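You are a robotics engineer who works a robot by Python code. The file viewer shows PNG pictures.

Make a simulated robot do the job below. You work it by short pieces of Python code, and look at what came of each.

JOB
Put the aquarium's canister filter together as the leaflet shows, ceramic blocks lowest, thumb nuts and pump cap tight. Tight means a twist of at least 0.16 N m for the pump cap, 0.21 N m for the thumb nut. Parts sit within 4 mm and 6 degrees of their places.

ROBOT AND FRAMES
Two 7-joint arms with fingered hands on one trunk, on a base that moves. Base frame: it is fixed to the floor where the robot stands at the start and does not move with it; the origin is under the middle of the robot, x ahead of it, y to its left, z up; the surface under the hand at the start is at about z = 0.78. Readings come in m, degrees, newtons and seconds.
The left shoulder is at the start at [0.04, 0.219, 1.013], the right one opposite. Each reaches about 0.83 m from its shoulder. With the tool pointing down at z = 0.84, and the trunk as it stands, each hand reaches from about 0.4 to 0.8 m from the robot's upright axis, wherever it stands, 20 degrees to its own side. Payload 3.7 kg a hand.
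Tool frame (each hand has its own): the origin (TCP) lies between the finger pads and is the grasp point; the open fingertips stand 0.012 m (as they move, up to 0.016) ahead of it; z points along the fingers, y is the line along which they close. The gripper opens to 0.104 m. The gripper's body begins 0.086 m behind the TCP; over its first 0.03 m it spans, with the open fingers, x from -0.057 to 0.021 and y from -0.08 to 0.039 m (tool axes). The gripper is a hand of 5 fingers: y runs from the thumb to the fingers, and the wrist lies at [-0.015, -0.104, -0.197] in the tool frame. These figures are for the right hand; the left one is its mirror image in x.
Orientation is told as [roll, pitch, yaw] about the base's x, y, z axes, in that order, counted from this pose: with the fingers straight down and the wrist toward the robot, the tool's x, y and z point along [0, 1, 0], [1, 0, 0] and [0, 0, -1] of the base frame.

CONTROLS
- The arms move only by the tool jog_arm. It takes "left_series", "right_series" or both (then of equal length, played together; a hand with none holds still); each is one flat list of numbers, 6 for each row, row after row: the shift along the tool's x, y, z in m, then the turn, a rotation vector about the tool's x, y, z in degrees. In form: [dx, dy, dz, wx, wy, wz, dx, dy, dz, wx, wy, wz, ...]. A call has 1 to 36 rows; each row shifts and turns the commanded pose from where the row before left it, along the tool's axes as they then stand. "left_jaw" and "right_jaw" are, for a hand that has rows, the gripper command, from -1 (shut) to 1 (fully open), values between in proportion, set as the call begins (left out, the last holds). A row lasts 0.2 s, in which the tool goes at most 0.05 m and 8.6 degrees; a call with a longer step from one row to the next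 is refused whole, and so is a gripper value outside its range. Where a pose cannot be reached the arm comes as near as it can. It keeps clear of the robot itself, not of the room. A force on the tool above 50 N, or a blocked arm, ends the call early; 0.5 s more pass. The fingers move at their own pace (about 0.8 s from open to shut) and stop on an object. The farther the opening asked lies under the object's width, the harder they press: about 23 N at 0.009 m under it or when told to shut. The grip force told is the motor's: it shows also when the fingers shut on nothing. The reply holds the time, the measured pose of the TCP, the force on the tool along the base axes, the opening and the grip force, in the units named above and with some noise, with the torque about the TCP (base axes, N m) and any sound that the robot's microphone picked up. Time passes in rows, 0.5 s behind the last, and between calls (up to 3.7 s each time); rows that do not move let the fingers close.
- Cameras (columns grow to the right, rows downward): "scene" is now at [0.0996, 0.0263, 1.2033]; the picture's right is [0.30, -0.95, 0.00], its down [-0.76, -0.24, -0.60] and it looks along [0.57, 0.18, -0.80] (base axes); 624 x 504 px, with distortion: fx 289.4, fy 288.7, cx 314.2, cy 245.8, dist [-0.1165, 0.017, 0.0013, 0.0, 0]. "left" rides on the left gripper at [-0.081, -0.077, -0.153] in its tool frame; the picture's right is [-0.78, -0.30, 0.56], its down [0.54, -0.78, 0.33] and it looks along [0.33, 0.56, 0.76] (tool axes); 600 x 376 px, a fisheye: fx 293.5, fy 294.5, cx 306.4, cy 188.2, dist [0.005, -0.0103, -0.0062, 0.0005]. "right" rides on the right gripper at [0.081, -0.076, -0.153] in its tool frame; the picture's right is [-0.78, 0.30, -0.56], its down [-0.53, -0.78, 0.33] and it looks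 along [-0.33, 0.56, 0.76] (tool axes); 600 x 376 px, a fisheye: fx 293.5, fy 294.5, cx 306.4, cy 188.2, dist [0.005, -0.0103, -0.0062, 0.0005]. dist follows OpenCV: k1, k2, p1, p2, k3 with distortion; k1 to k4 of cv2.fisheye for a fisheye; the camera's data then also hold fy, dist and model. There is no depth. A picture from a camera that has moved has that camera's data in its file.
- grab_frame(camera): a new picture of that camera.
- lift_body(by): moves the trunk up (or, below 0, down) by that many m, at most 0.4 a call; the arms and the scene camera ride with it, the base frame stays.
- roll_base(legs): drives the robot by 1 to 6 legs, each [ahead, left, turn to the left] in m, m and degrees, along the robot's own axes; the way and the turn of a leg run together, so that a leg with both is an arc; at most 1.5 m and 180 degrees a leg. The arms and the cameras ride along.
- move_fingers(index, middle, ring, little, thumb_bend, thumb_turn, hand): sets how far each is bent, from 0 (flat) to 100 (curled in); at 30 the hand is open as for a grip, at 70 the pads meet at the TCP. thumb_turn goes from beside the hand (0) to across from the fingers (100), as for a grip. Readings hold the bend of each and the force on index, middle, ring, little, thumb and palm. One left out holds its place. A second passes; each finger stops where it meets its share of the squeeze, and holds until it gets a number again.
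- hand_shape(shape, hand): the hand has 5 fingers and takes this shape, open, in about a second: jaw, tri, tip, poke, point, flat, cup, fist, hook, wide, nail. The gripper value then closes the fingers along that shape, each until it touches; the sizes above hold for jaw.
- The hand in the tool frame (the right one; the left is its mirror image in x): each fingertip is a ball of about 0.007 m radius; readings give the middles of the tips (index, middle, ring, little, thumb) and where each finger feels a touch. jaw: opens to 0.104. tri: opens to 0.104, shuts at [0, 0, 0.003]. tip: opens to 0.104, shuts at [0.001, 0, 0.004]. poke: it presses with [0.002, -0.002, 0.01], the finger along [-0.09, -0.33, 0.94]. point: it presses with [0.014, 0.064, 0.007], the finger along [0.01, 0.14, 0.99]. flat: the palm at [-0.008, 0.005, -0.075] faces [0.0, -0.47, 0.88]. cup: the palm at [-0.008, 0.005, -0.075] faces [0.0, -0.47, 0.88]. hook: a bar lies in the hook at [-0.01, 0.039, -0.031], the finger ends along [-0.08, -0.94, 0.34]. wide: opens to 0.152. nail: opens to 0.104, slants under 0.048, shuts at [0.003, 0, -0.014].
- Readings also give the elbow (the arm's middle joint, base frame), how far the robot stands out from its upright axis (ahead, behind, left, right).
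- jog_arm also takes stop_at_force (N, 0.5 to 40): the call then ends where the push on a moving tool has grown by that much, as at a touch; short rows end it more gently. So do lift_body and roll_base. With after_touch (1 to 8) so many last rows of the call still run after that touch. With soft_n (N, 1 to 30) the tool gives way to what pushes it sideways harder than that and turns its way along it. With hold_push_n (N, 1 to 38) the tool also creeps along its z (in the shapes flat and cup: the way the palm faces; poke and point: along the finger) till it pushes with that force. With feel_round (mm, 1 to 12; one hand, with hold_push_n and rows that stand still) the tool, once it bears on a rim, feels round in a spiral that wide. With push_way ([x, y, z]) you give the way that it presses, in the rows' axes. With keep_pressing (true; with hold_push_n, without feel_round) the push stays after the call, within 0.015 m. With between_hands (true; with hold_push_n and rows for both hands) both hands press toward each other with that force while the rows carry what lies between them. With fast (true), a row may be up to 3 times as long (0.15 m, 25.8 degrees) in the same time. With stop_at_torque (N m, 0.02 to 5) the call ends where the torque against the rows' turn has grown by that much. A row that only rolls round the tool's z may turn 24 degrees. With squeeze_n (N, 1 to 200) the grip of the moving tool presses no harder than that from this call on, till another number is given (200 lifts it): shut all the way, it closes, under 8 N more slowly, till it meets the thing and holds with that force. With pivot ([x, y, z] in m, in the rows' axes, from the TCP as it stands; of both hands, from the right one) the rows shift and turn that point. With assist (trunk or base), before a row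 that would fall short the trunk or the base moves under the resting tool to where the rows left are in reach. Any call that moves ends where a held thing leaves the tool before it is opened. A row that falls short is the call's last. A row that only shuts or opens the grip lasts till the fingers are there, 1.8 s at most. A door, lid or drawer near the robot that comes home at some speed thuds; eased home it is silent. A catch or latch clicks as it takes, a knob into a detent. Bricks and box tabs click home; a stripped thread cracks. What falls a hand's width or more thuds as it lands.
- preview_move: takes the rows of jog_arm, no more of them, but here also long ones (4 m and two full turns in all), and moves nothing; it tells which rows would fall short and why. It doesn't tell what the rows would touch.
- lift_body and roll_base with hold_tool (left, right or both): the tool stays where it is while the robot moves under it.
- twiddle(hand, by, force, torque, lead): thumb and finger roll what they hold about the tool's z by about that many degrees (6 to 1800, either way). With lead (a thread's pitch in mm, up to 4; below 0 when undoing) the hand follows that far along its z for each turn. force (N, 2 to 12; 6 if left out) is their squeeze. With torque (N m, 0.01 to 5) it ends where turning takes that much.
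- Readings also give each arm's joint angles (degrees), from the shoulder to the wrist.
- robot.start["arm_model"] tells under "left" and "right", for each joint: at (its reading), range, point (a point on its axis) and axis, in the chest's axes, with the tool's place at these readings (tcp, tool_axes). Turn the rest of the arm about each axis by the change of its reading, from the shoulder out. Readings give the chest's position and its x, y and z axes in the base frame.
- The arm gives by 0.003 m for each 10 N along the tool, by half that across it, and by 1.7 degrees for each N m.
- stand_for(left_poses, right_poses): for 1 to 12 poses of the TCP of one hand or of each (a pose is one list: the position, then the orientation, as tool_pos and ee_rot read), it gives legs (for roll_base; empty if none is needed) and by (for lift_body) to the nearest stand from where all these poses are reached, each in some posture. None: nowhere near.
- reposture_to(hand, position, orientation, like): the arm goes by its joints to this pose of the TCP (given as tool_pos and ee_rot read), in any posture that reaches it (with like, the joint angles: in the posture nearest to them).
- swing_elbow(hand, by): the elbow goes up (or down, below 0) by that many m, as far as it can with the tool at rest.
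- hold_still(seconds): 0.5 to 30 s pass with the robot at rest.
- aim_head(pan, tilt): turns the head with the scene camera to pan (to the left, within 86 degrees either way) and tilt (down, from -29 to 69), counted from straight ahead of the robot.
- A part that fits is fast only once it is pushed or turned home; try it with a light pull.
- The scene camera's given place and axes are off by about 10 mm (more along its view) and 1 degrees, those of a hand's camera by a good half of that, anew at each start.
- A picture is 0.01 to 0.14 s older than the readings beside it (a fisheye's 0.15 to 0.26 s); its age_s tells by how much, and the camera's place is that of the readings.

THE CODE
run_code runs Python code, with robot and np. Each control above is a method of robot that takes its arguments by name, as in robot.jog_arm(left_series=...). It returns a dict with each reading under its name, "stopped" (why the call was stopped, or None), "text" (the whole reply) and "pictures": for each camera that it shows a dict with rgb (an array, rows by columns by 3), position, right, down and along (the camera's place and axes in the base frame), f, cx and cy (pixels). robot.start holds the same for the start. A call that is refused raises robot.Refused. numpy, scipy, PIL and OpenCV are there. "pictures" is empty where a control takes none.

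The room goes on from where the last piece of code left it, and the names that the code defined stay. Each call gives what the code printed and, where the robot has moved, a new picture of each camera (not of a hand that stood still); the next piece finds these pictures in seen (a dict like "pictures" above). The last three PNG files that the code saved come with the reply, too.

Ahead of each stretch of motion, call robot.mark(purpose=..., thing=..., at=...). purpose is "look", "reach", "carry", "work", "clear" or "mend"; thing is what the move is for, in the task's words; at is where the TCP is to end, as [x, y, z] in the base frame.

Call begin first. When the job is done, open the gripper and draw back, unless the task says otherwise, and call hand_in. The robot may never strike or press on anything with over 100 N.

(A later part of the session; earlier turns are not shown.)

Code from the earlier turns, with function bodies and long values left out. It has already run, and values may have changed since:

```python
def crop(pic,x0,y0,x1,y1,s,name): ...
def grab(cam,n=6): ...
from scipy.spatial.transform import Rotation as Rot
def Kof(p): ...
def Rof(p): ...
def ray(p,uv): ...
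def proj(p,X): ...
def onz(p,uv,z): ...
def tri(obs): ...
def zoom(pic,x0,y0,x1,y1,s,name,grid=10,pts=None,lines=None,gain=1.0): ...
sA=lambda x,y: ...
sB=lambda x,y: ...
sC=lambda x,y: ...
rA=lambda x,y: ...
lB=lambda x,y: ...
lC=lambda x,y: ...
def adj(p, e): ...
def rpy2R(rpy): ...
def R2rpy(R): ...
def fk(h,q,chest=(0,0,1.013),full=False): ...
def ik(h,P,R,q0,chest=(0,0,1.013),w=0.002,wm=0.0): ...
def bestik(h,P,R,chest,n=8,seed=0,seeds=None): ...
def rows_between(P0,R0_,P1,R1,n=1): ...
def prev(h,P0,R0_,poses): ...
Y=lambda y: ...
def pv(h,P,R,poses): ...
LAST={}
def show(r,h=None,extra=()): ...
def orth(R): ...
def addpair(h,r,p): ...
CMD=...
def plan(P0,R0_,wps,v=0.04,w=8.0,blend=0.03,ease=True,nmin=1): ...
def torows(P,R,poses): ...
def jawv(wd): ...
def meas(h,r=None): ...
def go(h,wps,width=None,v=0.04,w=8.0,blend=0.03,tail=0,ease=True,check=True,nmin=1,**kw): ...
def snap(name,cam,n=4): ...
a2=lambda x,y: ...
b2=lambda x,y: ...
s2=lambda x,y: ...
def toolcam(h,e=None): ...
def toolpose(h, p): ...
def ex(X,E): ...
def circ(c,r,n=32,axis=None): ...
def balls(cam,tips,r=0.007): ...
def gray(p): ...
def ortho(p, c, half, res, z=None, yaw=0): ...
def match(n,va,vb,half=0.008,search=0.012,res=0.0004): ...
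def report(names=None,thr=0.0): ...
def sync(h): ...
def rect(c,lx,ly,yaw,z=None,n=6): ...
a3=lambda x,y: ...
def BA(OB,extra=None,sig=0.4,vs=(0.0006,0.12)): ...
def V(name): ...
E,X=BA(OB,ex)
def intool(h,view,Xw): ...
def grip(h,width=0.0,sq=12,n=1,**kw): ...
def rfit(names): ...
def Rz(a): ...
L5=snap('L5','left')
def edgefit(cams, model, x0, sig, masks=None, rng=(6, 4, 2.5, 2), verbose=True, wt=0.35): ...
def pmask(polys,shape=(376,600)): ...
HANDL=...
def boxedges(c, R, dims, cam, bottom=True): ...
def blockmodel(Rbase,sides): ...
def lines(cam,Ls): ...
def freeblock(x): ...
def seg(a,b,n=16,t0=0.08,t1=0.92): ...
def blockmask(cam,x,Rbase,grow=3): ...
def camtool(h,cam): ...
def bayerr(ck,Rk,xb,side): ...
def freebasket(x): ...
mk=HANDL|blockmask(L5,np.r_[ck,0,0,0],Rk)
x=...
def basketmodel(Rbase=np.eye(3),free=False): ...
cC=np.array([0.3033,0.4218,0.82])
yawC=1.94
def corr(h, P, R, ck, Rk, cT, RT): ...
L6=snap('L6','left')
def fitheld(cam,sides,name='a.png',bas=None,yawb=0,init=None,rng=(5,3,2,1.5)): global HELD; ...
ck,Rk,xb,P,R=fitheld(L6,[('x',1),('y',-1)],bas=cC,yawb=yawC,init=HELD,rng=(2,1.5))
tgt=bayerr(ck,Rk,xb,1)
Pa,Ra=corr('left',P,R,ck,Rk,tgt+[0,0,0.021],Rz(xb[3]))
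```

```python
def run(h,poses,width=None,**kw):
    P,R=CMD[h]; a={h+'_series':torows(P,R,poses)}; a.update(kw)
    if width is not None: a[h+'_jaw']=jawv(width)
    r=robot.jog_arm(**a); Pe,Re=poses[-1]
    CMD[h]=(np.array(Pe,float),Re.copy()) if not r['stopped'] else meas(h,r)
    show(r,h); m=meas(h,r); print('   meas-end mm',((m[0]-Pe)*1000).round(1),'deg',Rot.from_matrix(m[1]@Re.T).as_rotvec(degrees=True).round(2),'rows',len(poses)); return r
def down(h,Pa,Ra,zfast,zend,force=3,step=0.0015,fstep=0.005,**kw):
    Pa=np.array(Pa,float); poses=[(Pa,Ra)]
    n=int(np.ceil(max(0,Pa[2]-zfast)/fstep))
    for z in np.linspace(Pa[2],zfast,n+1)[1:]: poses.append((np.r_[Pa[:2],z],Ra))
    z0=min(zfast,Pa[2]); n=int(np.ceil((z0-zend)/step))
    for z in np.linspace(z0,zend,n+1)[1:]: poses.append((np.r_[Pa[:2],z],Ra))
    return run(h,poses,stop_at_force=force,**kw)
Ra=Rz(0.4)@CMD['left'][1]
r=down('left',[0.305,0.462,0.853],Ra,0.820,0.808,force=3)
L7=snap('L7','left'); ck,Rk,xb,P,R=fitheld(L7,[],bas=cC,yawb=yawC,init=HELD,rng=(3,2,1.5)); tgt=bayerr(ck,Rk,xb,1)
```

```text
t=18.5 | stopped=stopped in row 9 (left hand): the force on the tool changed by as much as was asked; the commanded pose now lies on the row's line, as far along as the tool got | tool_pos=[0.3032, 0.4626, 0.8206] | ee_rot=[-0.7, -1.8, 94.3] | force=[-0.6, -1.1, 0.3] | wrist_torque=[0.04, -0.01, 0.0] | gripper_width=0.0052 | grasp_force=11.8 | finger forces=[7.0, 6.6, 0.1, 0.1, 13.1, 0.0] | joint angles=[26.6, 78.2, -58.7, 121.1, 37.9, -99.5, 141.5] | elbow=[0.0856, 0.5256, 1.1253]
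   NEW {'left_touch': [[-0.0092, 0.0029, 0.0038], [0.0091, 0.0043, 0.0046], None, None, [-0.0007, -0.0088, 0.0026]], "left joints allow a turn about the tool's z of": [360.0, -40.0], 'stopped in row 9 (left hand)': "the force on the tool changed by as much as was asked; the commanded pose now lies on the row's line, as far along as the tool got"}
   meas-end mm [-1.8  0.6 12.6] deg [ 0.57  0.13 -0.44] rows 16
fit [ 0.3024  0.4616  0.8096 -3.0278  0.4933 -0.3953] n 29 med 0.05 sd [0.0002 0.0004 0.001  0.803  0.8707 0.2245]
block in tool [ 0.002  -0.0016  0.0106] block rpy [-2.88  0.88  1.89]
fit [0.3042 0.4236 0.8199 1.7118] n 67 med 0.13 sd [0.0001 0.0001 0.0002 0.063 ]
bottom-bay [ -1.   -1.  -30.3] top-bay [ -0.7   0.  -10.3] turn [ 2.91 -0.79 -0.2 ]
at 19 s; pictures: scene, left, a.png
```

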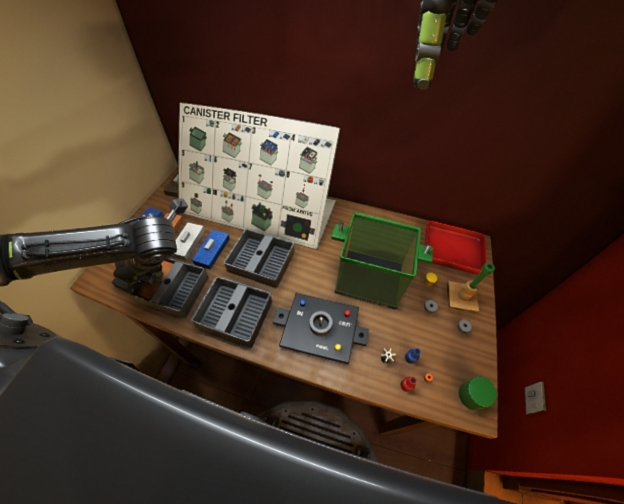

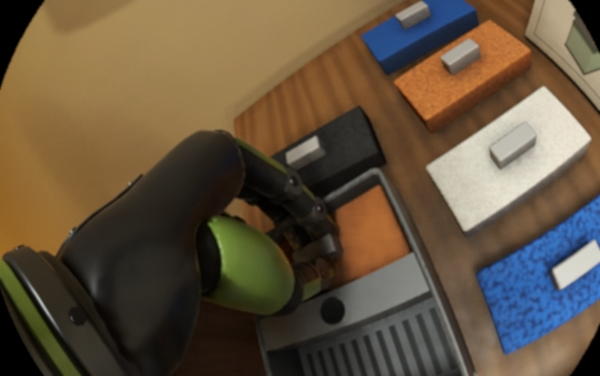

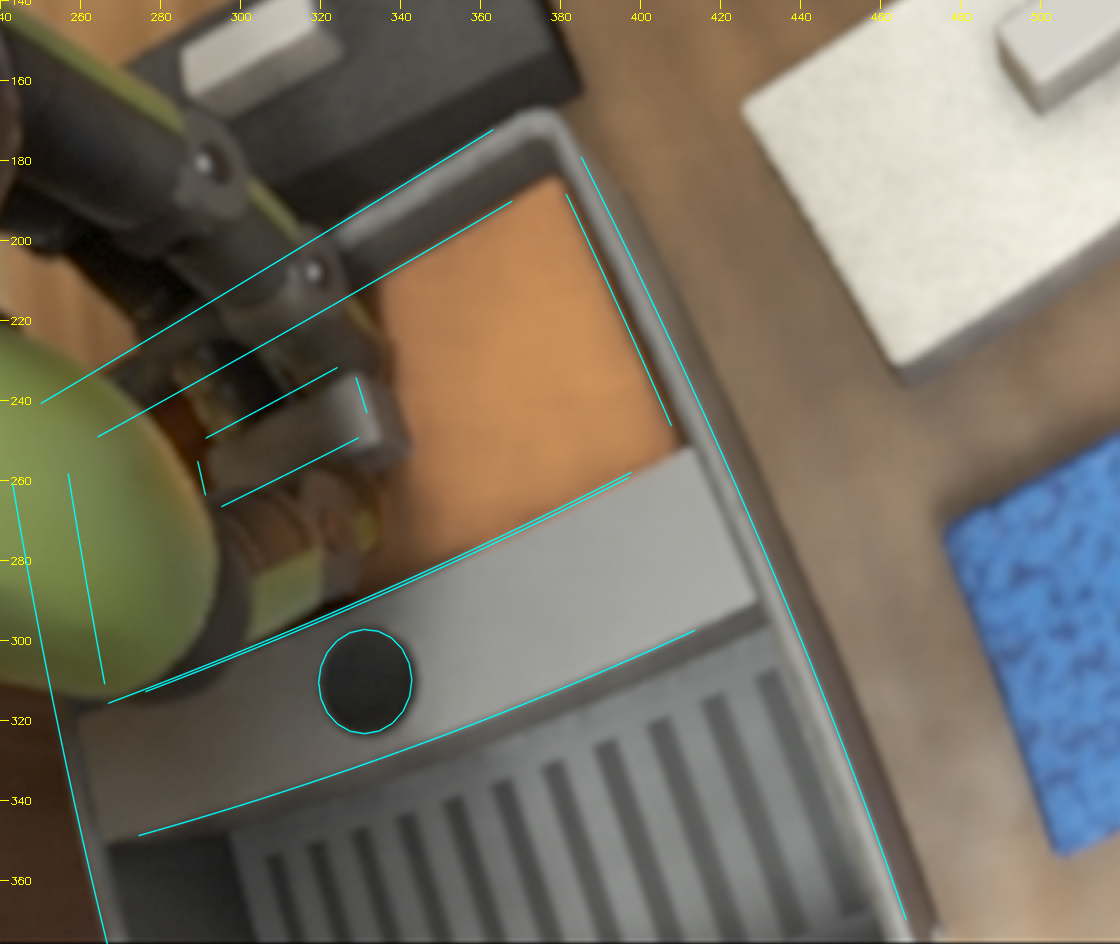

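```python
def zat(p,uv,xy):
    v=ray(p,uv); t=np.dot(np.array(xy[:2])-p['position'][:2],v[:2])/np.dot(v[:2],v[:2]); return p['position']+t*v
cB=np.array([0.2935,0.2513,0.82]); cA=np.array([0.4437,0.2519,0.82])
print(zat(V('S0'),sA(912,462),cB+[.055,.065,0]),cB+[.055,.065,0])
print(zat(V('S0'),sA(1098,205),cA+Rz(-2.1)@[.055,.065,0]),cA+Rz(-2.1)@[.055,.065,0])
print(zat(V('R0'),rA(276,150),cA+Rz(-2.1)@[.055,.065,0]))
print(zat(L5,(200+535/4,100+980/4),cC+Rz(1.94)@[-.055,-.011,0]),cC+Rz(1.94)@[-.055,-.011,0])
print(zat(L7,(240+232/4,140+832/4),xb[:3]+Rz(xb[3])@[-.055,-.011,0]),xb[:3]+Rz(xb[3])@[-.055,-.011,0])
```

```text
[0.3484 0.3164 0.7841] [0.3485 0.3163 0.82  ]
[0.5006 0.3155 0.7831] [0.501  0.3148 0.82  ]
[0.5017 0.3144 0.7804]
[0.2486 0.4081 0.7836] [0.2487 0.4089 0.82  ]
[0.2495 0.4107 0.7827] [0.2496 0.4109 0.8199]
at 19 s; pictures: none, as the robot has not moved
```

```python
CMD['left']=(np.array([0.305,0.462,0.8206]),Ra)
r=down('left',[0.305,0.462,0.8195],Ra,0.8195,0.811,force=5,step=0.0012)
L7=snap('L7','left'); ck,Rk,xb,P,R=fitheld(L7,[],bas=cC,yawb=yawC,init=HELD,rng=(2,1.5)); tgt=bayerr(ck,Rk,xb,1); print(P)
```

```text
t=20.0 | stopped=stopped in row 5 (left hand): the force on the tool changed by as much as was asked; the commanded pose now lies on the row's line, as far along as the tool got | tool_pos=[0.3034, 0.4622, 0.8201] | ee_rot=[-0.7, -1.7, 94.4] | force=[-0.8, 0.0, 1.2] | wrist_torque=[0.07, -0.01, -0.06] | gripper_width=0.0057 | grasp_force=12.1 | finger forces=[6.8, 8.0, 0.0, 0.0, 12.5, 0.0] | joint angles=[26.6, 77.9, -58.7, 120.8, 37.7, -99.6, 141.4] | elbow=[0.0861, 0.5248, 1.126]
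   NEW {'left_touch': [[-0.0074, 0.0051, 0.0046], [0.0094, 0.0041, 0.0032], None, None, [0.0, -0.008, 0.0031]], "left joints allow a turn about the tool's z of": [360.0, -40.0], 'stopped in row 5 (left hand)': "the force on the tool changed by as much as was asked; the commanded pose now lies on the row's line, as far along as the tool got"}
   meas-end mm [-1.6  0.2  9.1] deg [ 0.47  0.12 -0.34] rows 9
fit [0.3007 0.4631 0.8094 0.4615 0.8443 1.0974] n 28 med 0.17 sd [0.0002 0.0005 0.001  0.9859 1.5133 0.2795]
block in tool [ 0.0026 -0.0008  0.0105] block rpy [-2.22  1.72  2.98]
fit [0.3027 0.421  0.8208 2.1423] n 58 med 0.15 sd [0.0001 0.0001 0.0002 0.0959]
bottom-bay [ -1.2   3.3 -31.3] top-bay [ -0.6   4.1 -11.3] turn [ 2.3  -1.62 -0.87]
[0.3031 0.4637 0.82  ]
at 20 s; pictures: scene, a.png
```

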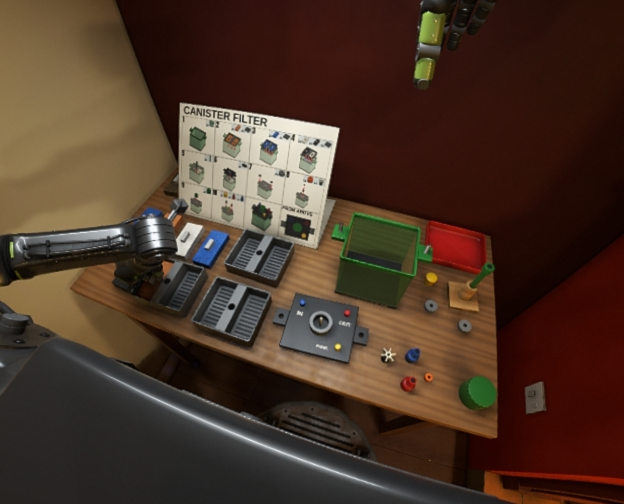

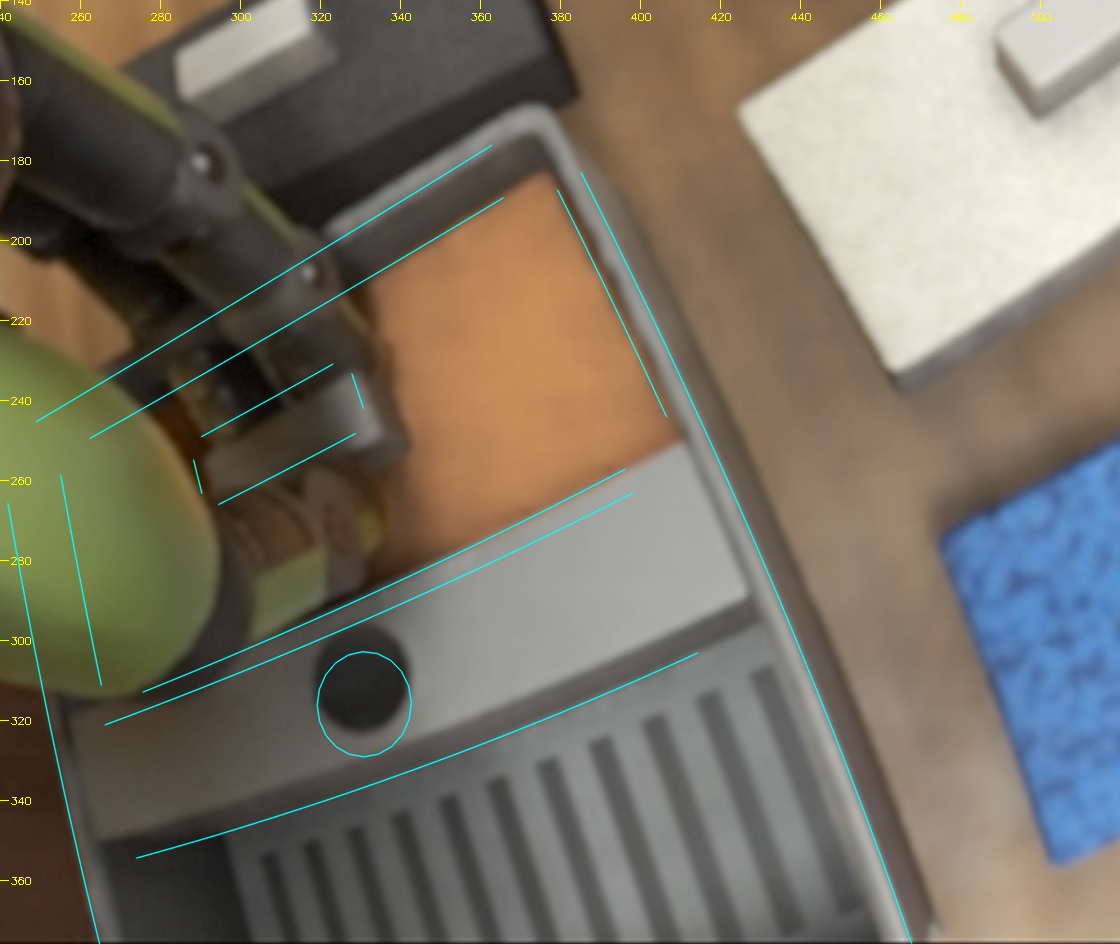

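```python
CMD['left']=(np.array([0.305,0.462,0.820]),Ra)
def release(h,width,up=0.03,v=0.015,**kw):
    P,R=CMD[h]; poses=[(P,R)]+plan(P,R,[(P+[0,0,up],R)],v=v)
    return run(h,poses,width=width,**kw)
robot.mark(purpose='clear',thing='ceramic block',at=[0.305,0.462,0.85])
r=release('left',0.014,0.03)
L8=snap('L8','left')
def seated(cam,cb,yawb,side,sides=(),name='a.png',mask=None):
    m=blockmodel(Rz(yawb),sides); c=cb+Rz(yawb)@[0,side*0.038,-0.017]
    x=edgefit(cam,m,np.r_[c,0,0,0],[.002,.002,.003,1,1,2],HANDL if mask is None else mask,rng=(4,3,2,1.5)); zoom(cam,240,140,520,376,4,name,20,gain=1.5,lines=lines(cam,m(x))); return x
seated(L8,cC,yawC,1)
robot.mark(purpose='reach',thing='second ceramic block',at=[0.450,0.544,0.813])
CMD['left']=(CMD['left'][0]+[-0.0012,0,0],CMD['left'][1])
r=go('left',[([0.40,0.52,0.862],Y(94)),([0.4503,0.5455,0.858],Y(95)),([0.4503,0.5455,0.832],Y(95))],width=0.032,v=0.035,blend=0.025)
L9=snap('L9','left')
def lying(cam,c,yw,name='b.png',mask=None):
    m=blockmodel(Rz(yw),[]); x=edgefit(cam,m,np.r_[c[:2],0.8,0,0,0],[.004,.004,.0005,.2,.2,2],HANDO if mask is None else mask,rng=(7,4,3,2))
    zoom(cam,200,140,520,376,3.5,name,20,gain=1.5,lines=lines(cam,m(x))); return x[:3],yw+x[5]
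HANDO=pmask([[(0,240),(130,165),(200,125),(240,128),(300,150),(318,180),(332,210),(320,226),(300,238),(270,225),(290,262),(297,277),(330,268),(348,285),(345,305),(300,328),(280,338),(240,330),(205,305),(190,376),(0,376)]])
c,yw=lying(L9,[.4502,.5435],3.0); P,R=camtool('left',L9); print(c,yw,R.T@(c-P),R2rpy(R))
```

```text
t=22.1 | stopped=None | tool_pos=[0.3027, 0.4614, 0.8502] | ee_rot=[-0.7, -1.7, 94.4] | force=[-0.9, -0.2, -0.4] | wrist_torque=[0.03, -0.03, 0.0] | gripper_width=0.0133 | grasp_force=0.0 | finger forces=[0.0, 0.1, 0.1, 0.0, 0.0, 0.0] | joint angles=[28.4, 80.6, -56.3, 124.3, 41.3, -102.2, 140.3] | elbow=[0.0807, 0.5282, 1.1407]
   NEW {"left joints allow a turn about the tool's z of": [360.0, -40.0]}
   meas-end mm [-2.3 -0.6  0.2] deg [ 0.47  0.12 -0.34] rows 5
fit [ 0.3041  0.4595  0.8073 -1.3639  5.0235  3.3848] n 39 med 0.2 sd [0.0002 0.0003 0.0007 0.4437 0.5486 0.3272]
t=24.0 | stopped=None | tool_pos=[0.4506, 0.5432, 0.8332] | ee_rot=[-0.4, -0.2, 94.5] | force=[-0.5, 0.3, 0.9] | wrist_torque=[0.0, 0.01, 0.04] | gripper_width=0.0301 | grasp_force=0.0 | finger forces=[0.0, 0.0, 0.1, 0.2, 0.0, 0.0] | joint angles=[41.9, 62.3, -52.0, 83.2, 35.4, -94.5, 111.1] | elbow=[0.1588, 0.4931, 1.0828]
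   NEW {"left joints allow a turn about the tool's z of": [80.0, -70.0]}
   meas-cmd mm [ 0.3 -2.3  1.2] deg [ 0.23 -0.38 -0.5 ] rows 7
fit [ 0.4504  0.545   0.7999  0.8838 -0.0541  0.403 ] n 75 med 0.23 sd [0.0001 0.0002 0.0004 0.3037 0.2024 0.1793]
[0.4504 0.545  0.7999] 3.4029501039193892 [-0.      0.0009  0.0336] [-0.3243 -0.2898 94.5082]
at 24 s; pictures: scene, left, a.png, b.png
```

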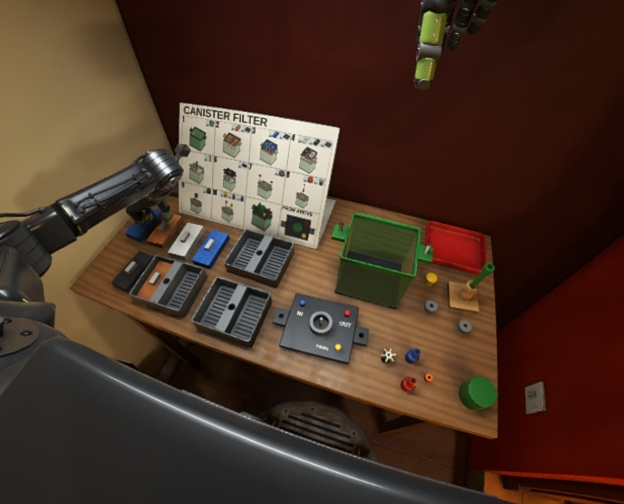

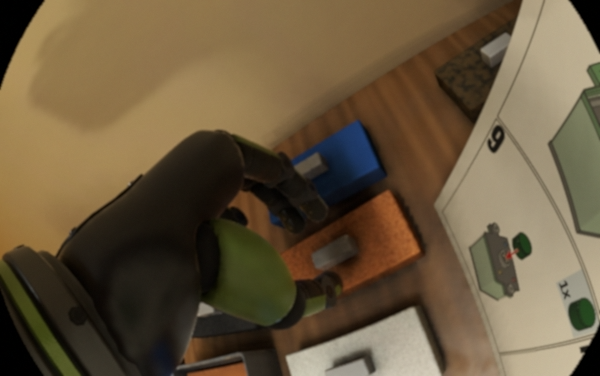

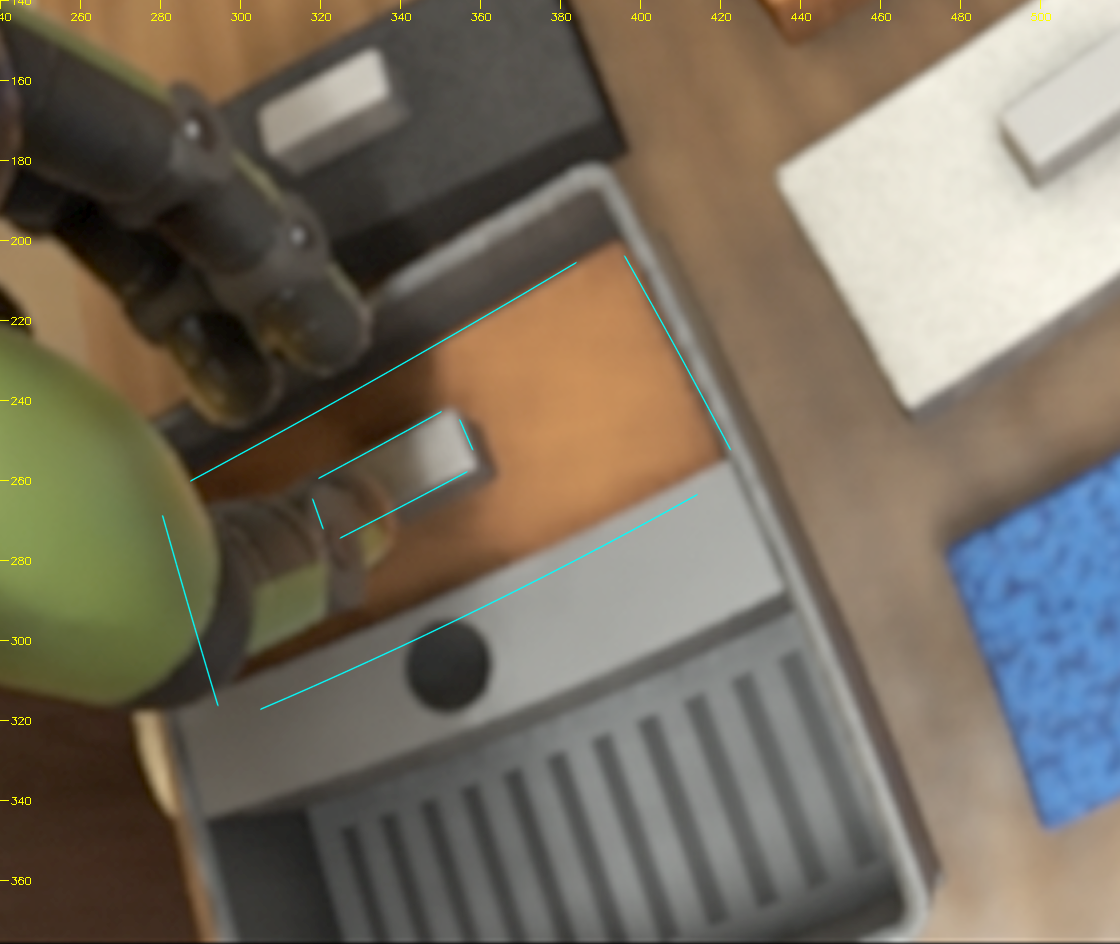

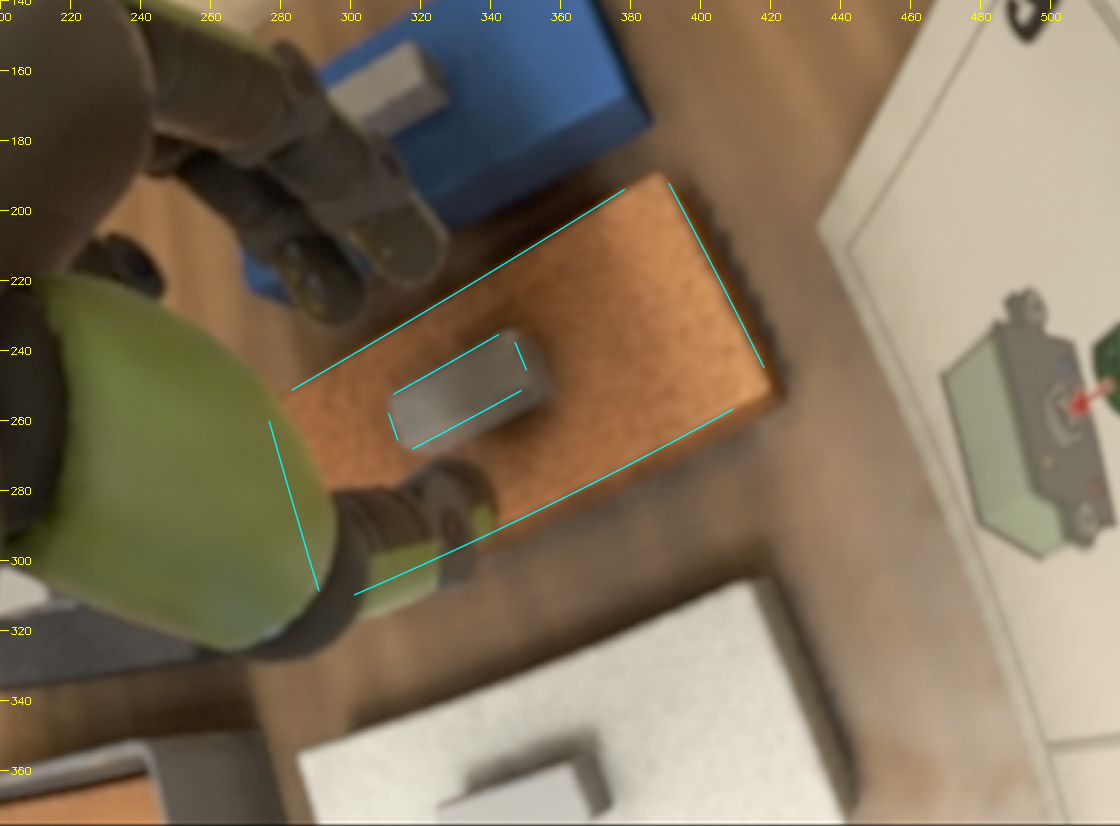

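```python
zoom(L9,420,0,600,376,3,'c.png',20,gain=1.8)
def pickblock(cam,c,yw,flip=False):
    P,R=camtool('left',cam); RT=Y((90 if not flip else -90)+yw+1.5); PT=c-RT@[0,-0.0018,0.0127]
    Pc,Rc=CMD['left']; Pn=Pc+(PT-P); Rn=RT@R.T@Rc
    r=go('left',[(Pn+[0,0,0.010],Rn),(Pn,Rn)],v=0.009,blend=0.004)
    if r['left_force'][2]>4: print('touch!'); return None
    return grip('left',0,12)
r=pickblock(L9,c,yw)
bay=cC+Rz(yawC)@[0,-0.038,0]
def carry(bay,yawb,flip=False,via=(),ztop=0.878):
    P,R=CMD['left']; RT=Y((90 if not flip else -90)+yawb+2.0); PT=np.r_[bay[:2],0.847]-RT@[0.001,-0.0023,0.0115]
    robot.mark(purpose='carry',thing=THING,at=[float(PT[0]),float(PT[1]),0.82])
    return go('left',[(np.r_[P[:2],ztop],R)]+list(via)+[(np.r_[PT[:2],ztop],RT),(PT,RT)],v=0.032,blend=0.028)
THING='second ceramic block'
if r and 0.002<r['left_gripper_width']<0.012:
    r=carry(bay+[0.002,0,0],yawC)
    L10=snap('L10','left'); ck,Rk,xb,P,R=fitheld(L10,[('x',1),('y',-1)],bas=cC,yawb=yawC); tgt=bayerr(ck,Rk,xb,-1)
```

```text
t=25.1 | stopped=None | tool_pos=[0.4495, 0.5471, 0.814] | ee_rot=[0.3, -0.1, 95.0] | force=[0.7, -0.2, 1.6] | wrist_torque=[-0.06, 0.02, 0.01] | gripper_width=0.0305 | grasp_force=0.0 | finger forces=[0.0, 0.0, 0.0, 0.0, 2.1, 0.0] | joint angles=[42.5, 61.2, -54.9, 79.7, 35.8, -91.7, 111.7] | elbow=[0.162, 0.4874, 1.0809]
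   NEW {'left_touch': [None, None, None, None, [-0.0027, -0.0284, 0.012]], "left joints allow a turn about the tool's z of": [80.0, -70.0]}
   meas-cmd mm [-0.8 -1.3  2.9] deg [ 0.39  0.01 -0.4 ] rows 4
t=26.0 | stopped=None | tool_pos=[0.451, 0.5465, 0.813] | ee_rot=[0.1, 0.1, 95.0] | force=[-0.6, -1.0, 2.9] | wrist_torque=[-0.06, -0.04, 0.02] | gripper_width=0.0139 | grasp_force=0.0 | finger forces=[0.0, 0.1, 0.0, 0.0, 3.6, 0.0] | joint angles=[42.5, 61.1, -54.8, 79.6, 35.9, -91.7, 111.6] | elbow=[0.1601, 0.4893, 1.0771] | fingertips=[[-0.0091, 0.0192, 0.0039], [0.0095, 0.0114, 0.0038], [0.0252, -0.0069, -0.0552], [0.0366, -0.008, -0.0624], [0.001, -0.0147, 0.0042]]
   NEW {'left_mean force': [-0.15, -0.11, 3.39], 'left_touch': [None, None, None, None, [-0.002, -0.0156, 0.0115]], 'right_mean force': [-0.15, -0.11, -0.05], "left joints allow a turn about the tool's z of": [80.0, -70.0]}
at 26 s; pictures: scene, left, c.png
```

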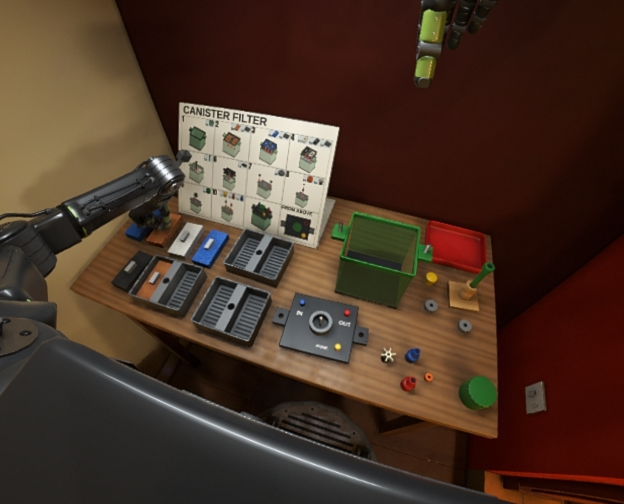

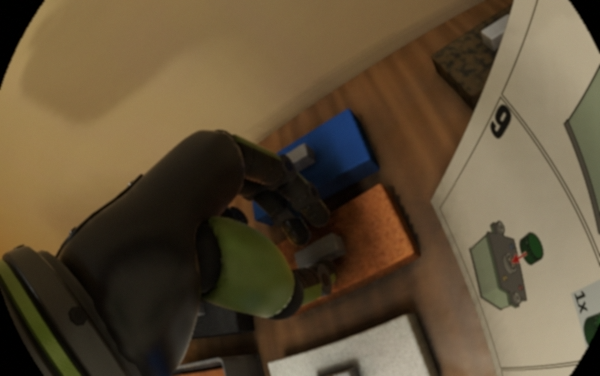

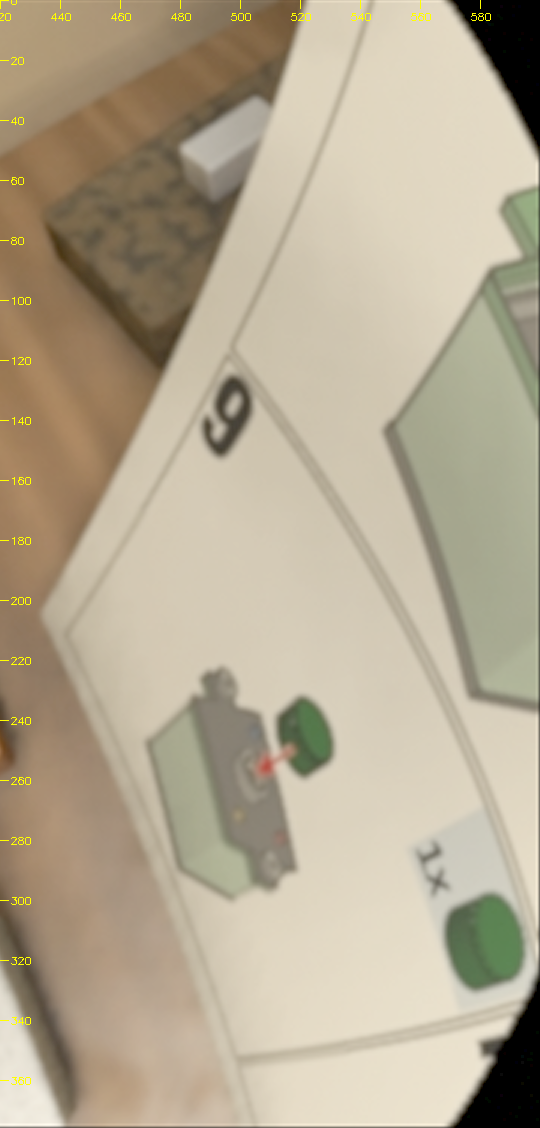

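```python
P,R=CMD['left']; print(P)
robot.mark(purpose='mend',thing='second ceramic block',at=[0.450,0.547,0.815])
r=run('left',[(P+[0,0,0.0028],R)]*3,width=0,squeeze_n=12); print(r['left_fingertips'])
if r['left_grasp_force']<9: r=grip('left',0,12)
L9b=snap('L9b','left'); fitheld(L9b,[('x',1),('y',-1)],name='a.png',init=(np.array([0,-.002,.0135]),Y(90).T@Rz(-1.5)));
```

```text
[0.4503 0.5484 0.8111]
t=27.1 | stopped=None | tool_pos=[0.4501, 0.549, 0.8158] | ee_rot=[0.2, -0.2, 95.0] | force=[0.0, -0.5, -0.8] | wrist_torque=[-0.02, 0.01, 0.02] | gripper_width=0.0132 | grasp_force=12.3 | finger forces=[2.5, 6.3, 0.0, 0.0, 9.3, 0.1] | joint angles=[42.6, 61.4, -54.7, 79.9, 35.8, -92.0, 111.5] | elbow=[0.161, 0.4905, 1.0798]
   NEW {'left_mean force': [0.04, 0.23, -0.52], 'left_touch': [[-0.0089, 0.011, 0.0036], [0.0077, 0.0061, 0.0035], None, None, [0.0004, -0.0048, 0.0034]], 'right_mean force': [-0.26, -0.41, -0.23], "left joints allow a turn about the tool's z of": [80.0, -70.0]}
   meas-end mm [-0.2  0.6  1.9] deg [ 0.5  -0.08 -0.4 ] rows 3
[[-0.0077, 0.0154, 0.0025], [0.0085, 0.0098, 0.0028], [0.0247, -0.0071, -0.0618], [0.0357, -0.0069, -0.0684], [-0.0007, -0.0098, 0.0027]]
fit [0.4504 0.5467 0.8015 4.277  0.3903 1.9578] n 38 med 0.26 sd [0.0002 0.0003 0.001  0.8112 0.6771 0.3264]
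block in tool [ 0.0005 -0.0018  0.0134] block rpy [4.43 0.52 5.49]
at 27 s; pictures: scene, a.png
```

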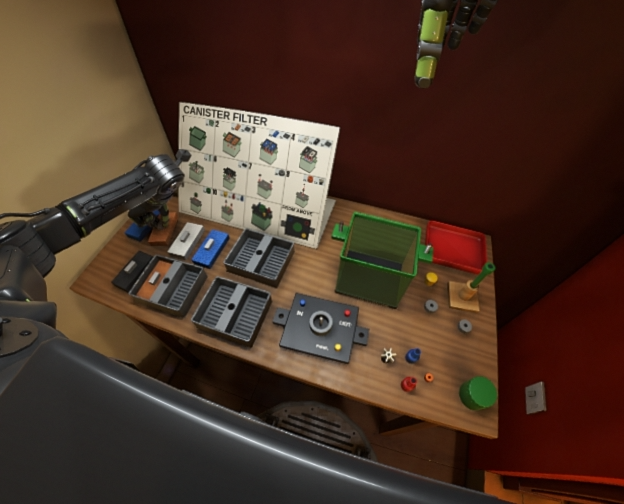

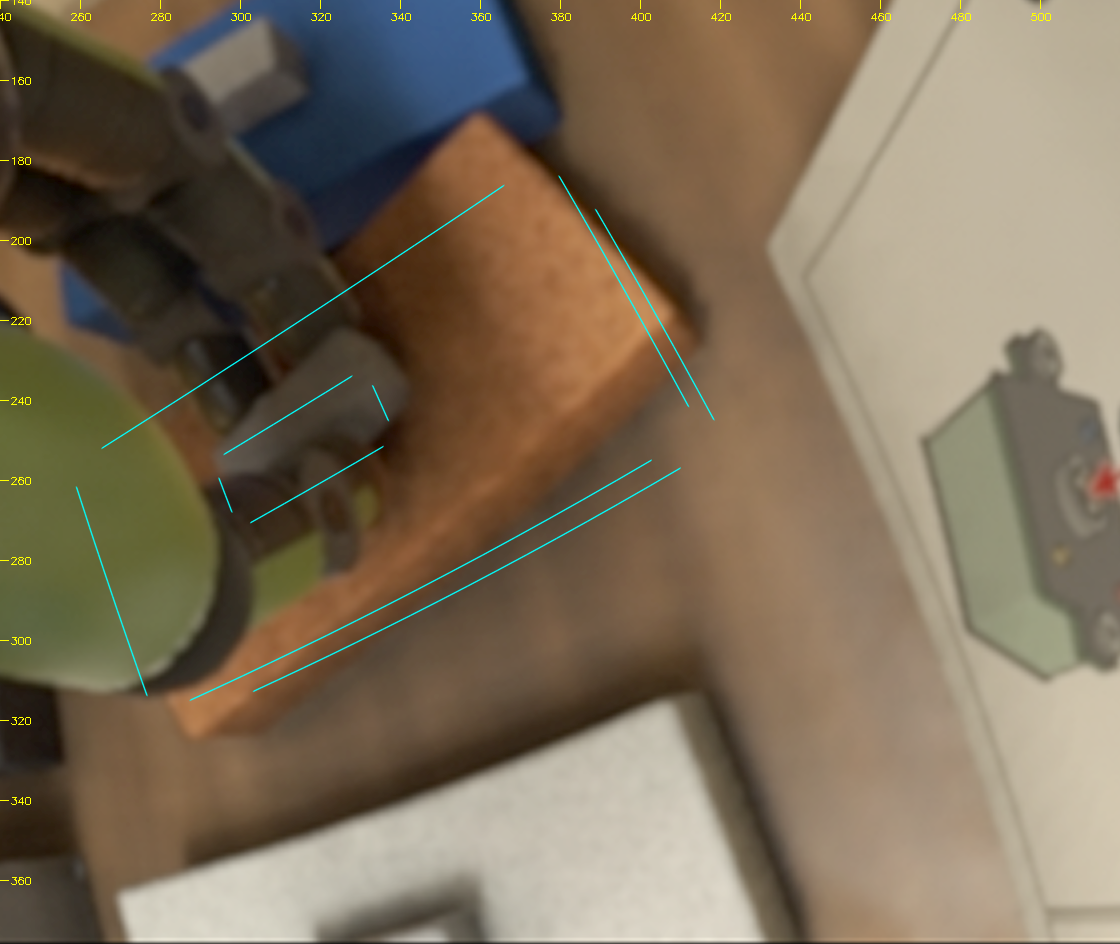

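```python
ck,Rk,xb,P,R=fitheld(L9b,[('x',1),('y',-1)],name='b.png',init=(np.array([0,0.001,.0145]),Y(90).T@Rz(14.5)),rng=(7,5,3,2,1.5))
def carry(bay,yawb,via=(),ztop=0.880,zblk=0.848,held=None):
    t0,Rt0=held or HELD
    P,R=CMD['left']; yw=Rot.from_matrix(R@Rt0).as_euler('xyz',degrees=True)[2]
    d=(yawb-yw+90)%180-90; RT=Y(R2rpy(R)[2]+d); PT=np.r_[bay[:2],zblk]-RT@t0
    robot.mark(purpose='carry',thing=THING,at=[float(PT[0]),float(PT[1]),0.82])
    return go('left',[(np.r_[P[:2],ztop],R)]+list(via)+[(np.r_[PT[:2],ztop],RT),(PT,RT)],v=0.032,blend=0.028)
```

```text
fit [ 0.4512  0.5507  0.8026  1.0241  0.7573 -0.7269] n 66 med 0.18 sd [0.0001 0.0002 0.0004 0.3805 0.2757 0.1495]
block in tool [-0.0007  0.002   0.0124] block rpy [ 1.21  0.93 18.8 ]
at 27 s; pictures: b.png
```

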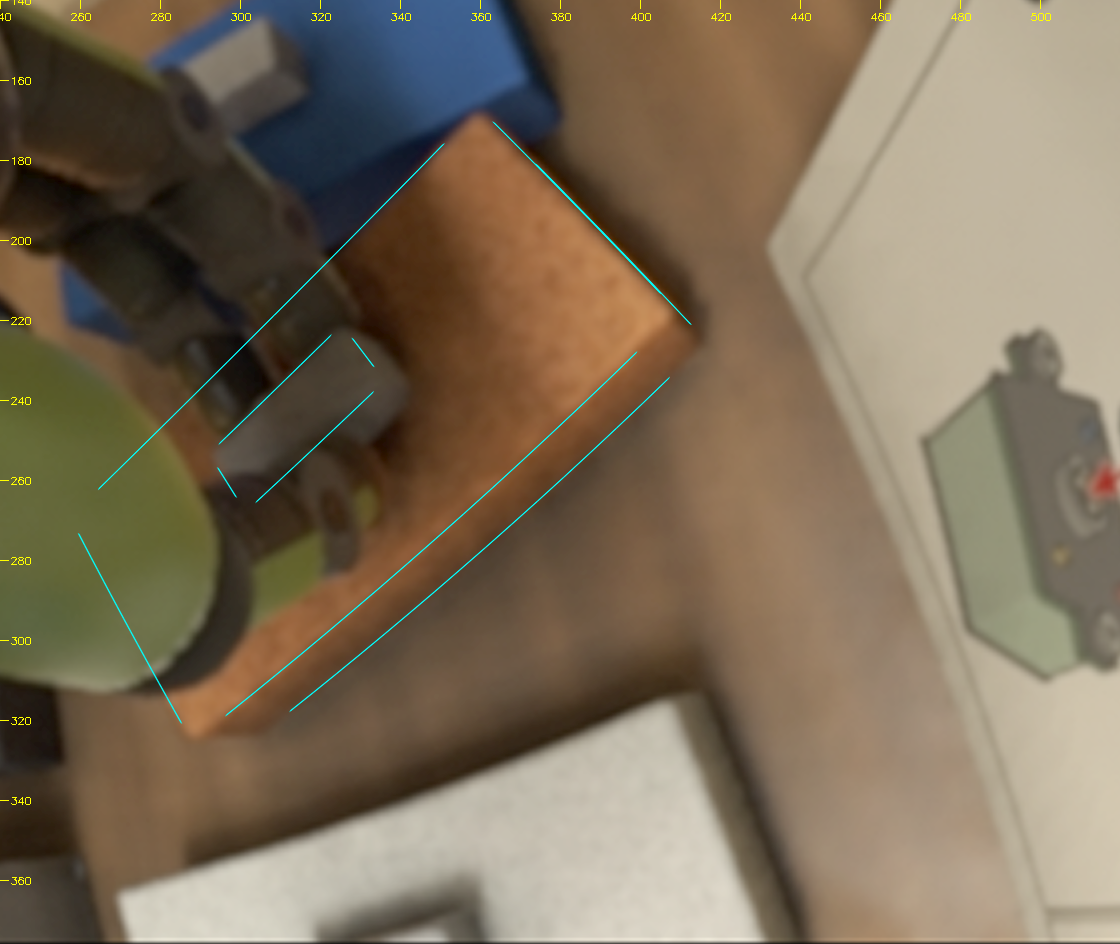

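```python
r=carry(bay+[0.002,0,0],yawC)
if r:
    L10=snap('L10','left'); ck,Rk,xb,P,R=fitheld(L10,[('x',1),('y',-1)],bas=cC,yawb=yawC,init=HELD,rng=(7,5,3,2,1.5)); tgt=bayerr(ck,Rk,xb,-1)
```

```text
t=29.7 | stopped=None | tool_pos=[0.3075, 0.3799, 0.8602] | ee_rot=[-0.2, -0.4, 77.8] | force=[0.3, 0.4, -0.1] | wrist_torque=[-0.03, 0.01, -0.01] | gripper_width=0.0127 | grasp_force=11.9 | finger forces=[1.6, 7.3, 0.0, 0.0, 8.9, 0.0] | joint angles=[29.9, 72.8, -57.9, 134.6, 34.0, -109.4, 133.9] | elbow=[0.1066, 0.52, 1.1083]
   NEW {'left_touch': [[-0.0085, 0.0087, 0.0023], [0.0082, 0.0056, 0.0031], None, None, [0.0009, -0.0047, 0.001]], "left joints allow a turn about the tool's z of": [360.0, -40.0]}
   meas-cmd mm [ 2.  -2.1 -0.2] deg [ 0.35 -0.28 -0.36] rows 11
fit [ 0.3073  0.3833  0.848  -0.1574  2.2702 -3.2056] n 65 med 0.17 sd [0.0001 0.0002 0.0005 0.2779 0.264  0.1176]
block in tool [0.0002 0.0013 0.012 ] block rpy [ 1.12  2.78 -1.64]
fit [0.3018 0.4195 0.8203 2.2506] n 37 med 0.16 sd [0.0001 0.0002 0.0003 0.1301]
bottom-bay [3.  2.3 7.8] top-bay [ 4.   1.9 27.8] turn [-1.1  -2.78  3.92]
at 30 s; pictures: scene, left, a.png
```

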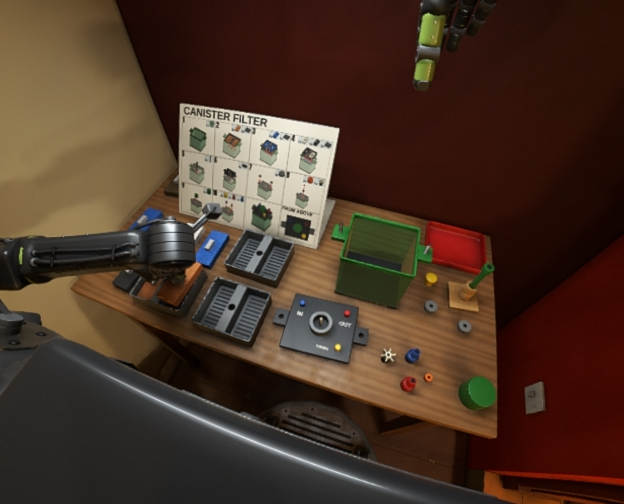

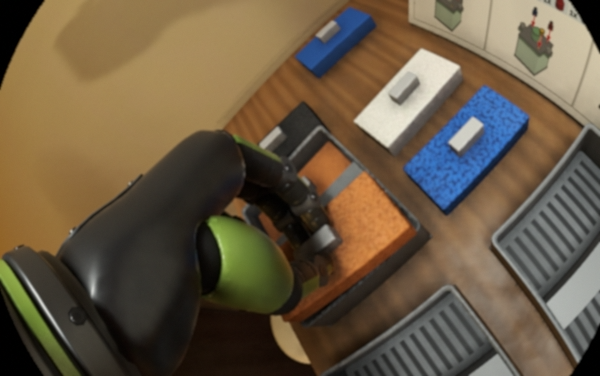

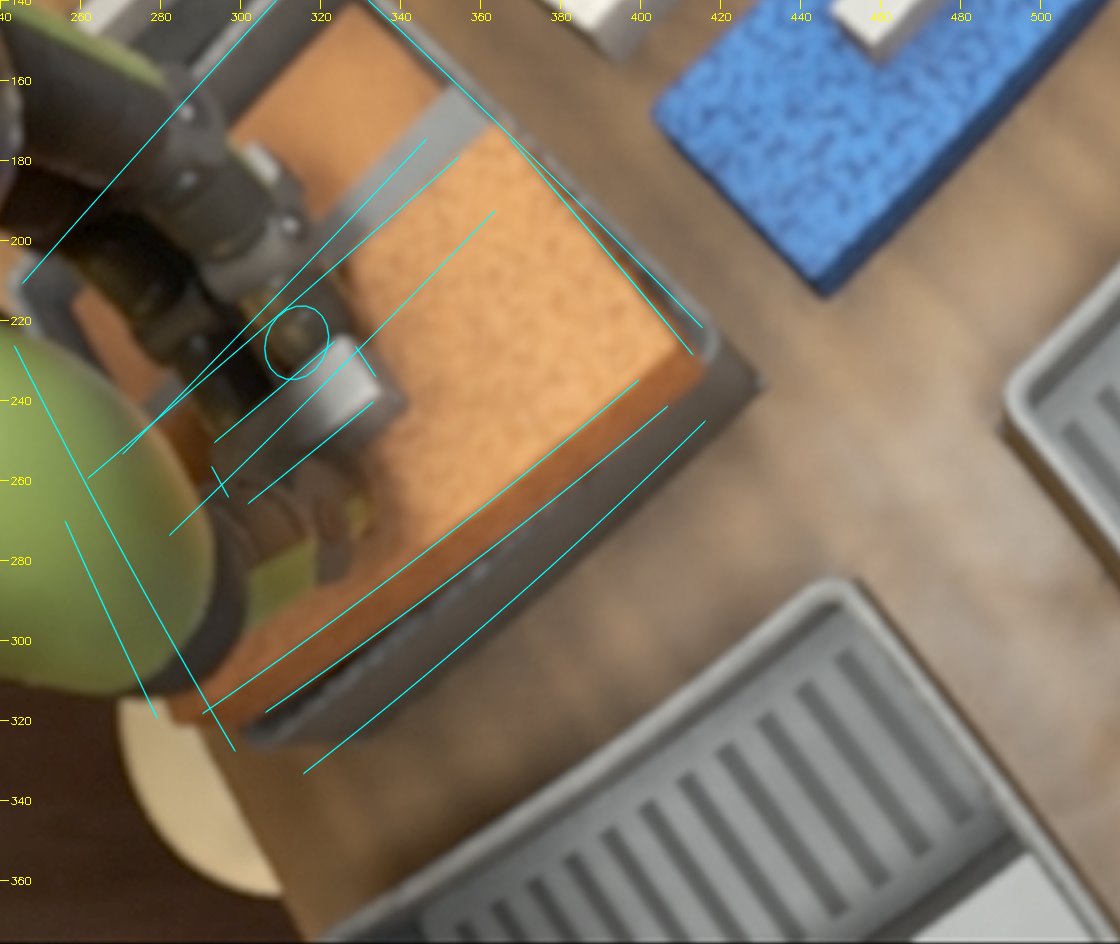

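```python
q=lambda x,y:(240+x/4,140+y/4)
for n,uv in dict(fr=(722,345),nr=(243,744),nl=(10,285),sp1=(442,95),sp2=(322,215),r1=(480,574)).items(): print(n,Rz(-yawC)@(onz(L10,q(*uv),0.82)-cC))
print('B fl',onz(L10,q(838,572),0.82),X['Bfl'],'A nl',onz(L10,q(1003,395),0.82),X['Anl'])
print(camtool('left',L10)[0],R2rpy(camtool('left',L10)[1]),LAST['left_tool_pos'],LAST['left_ee_rot'],CMD['left'][0])
bm=basketmodel(); 
zoom(L10,220,100,600,376,3.5,'a.png',20,gain=1.5,lines=lines(L10,bm(np.r_[cC,yawC])+bm(np.r_[cB,-.24])+bm(np.r_[cA,-2.1])+blockmodel(Rz(3.1),[])([.4367,.4636,.8,0,0,0])+blockmodel(Rz(-.5),[])([.434,.3872,.8,0,0,0])))
```

```text
fr [ 0.0572 -0.063   0.    ]
nr [-0.0571 -0.0588  0.    ]
nl [-0.0534  0.0687  0.    ]
sp1 [0.0528 0.014  0.    ]
sp2 [0.0186 0.0149 0.    ]
r1 [ 0.0007 -0.0631  0.    ]
B fl [0.3533 0.3195 0.82  ] [0.3509 0.317  0.8197] A nl [0.3904 0.3218 0.82  ] [0.3905 0.3203 0.8192]
[0.3072 0.3819 0.86  ] [-0.2344 -0.4127 77.7342] [0.3075, 0.3799, 0.8602] [-0.2, -0.4, 77.8] [0.3055 0.382  0.8604]
at 30 s; pictures: a.png
```

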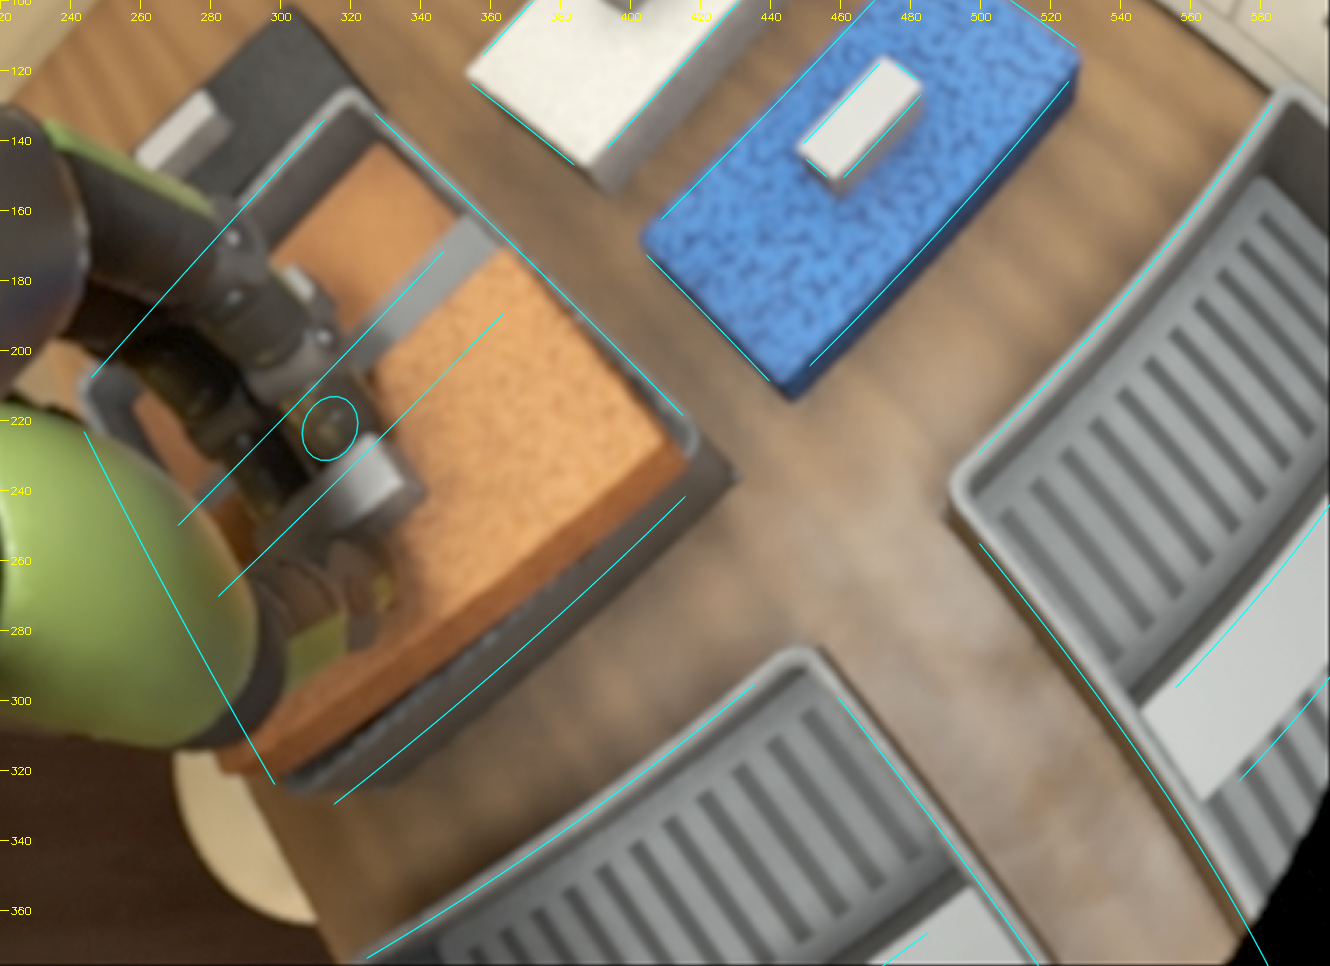

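```python
ck,Rk,xb,P,R=fitheld(L10,[('x',1),('y',-1)],bas=cC+[0.0007,0.004,0],yawb=1.3,init=HELD,rng=(2,1.5)); tgt=bayerr(ck,Rk,xb,-1)
zoom(L10,240,120,440,340,6,'a.png',20,gain=1.8,lines=lines(L10,bm(xb)));
```

```text
fit [ 0.3073  0.3833  0.8482 -0.0223 -0.0154  0.0028] n 65 med 0.16 sd [0.0001 0.0002 0.0005 0.2751 0.2632 0.117 ]
block in tool [0.0002 0.0013 0.0119] block rpy [ 1.1   2.76 -1.64]
fit [0.3043 0.4311 0.8147 1.7052] n 42 med 0.13 sd [0.0001 0.0003 0.0004 0.1159]
bottom-bay [ 0.9 -9.4 13.5] top-bay [ 1.8 -9.8 33.4] turn [-1.09 -2.76  3.37]
at 30 s; pictures: a.png
```

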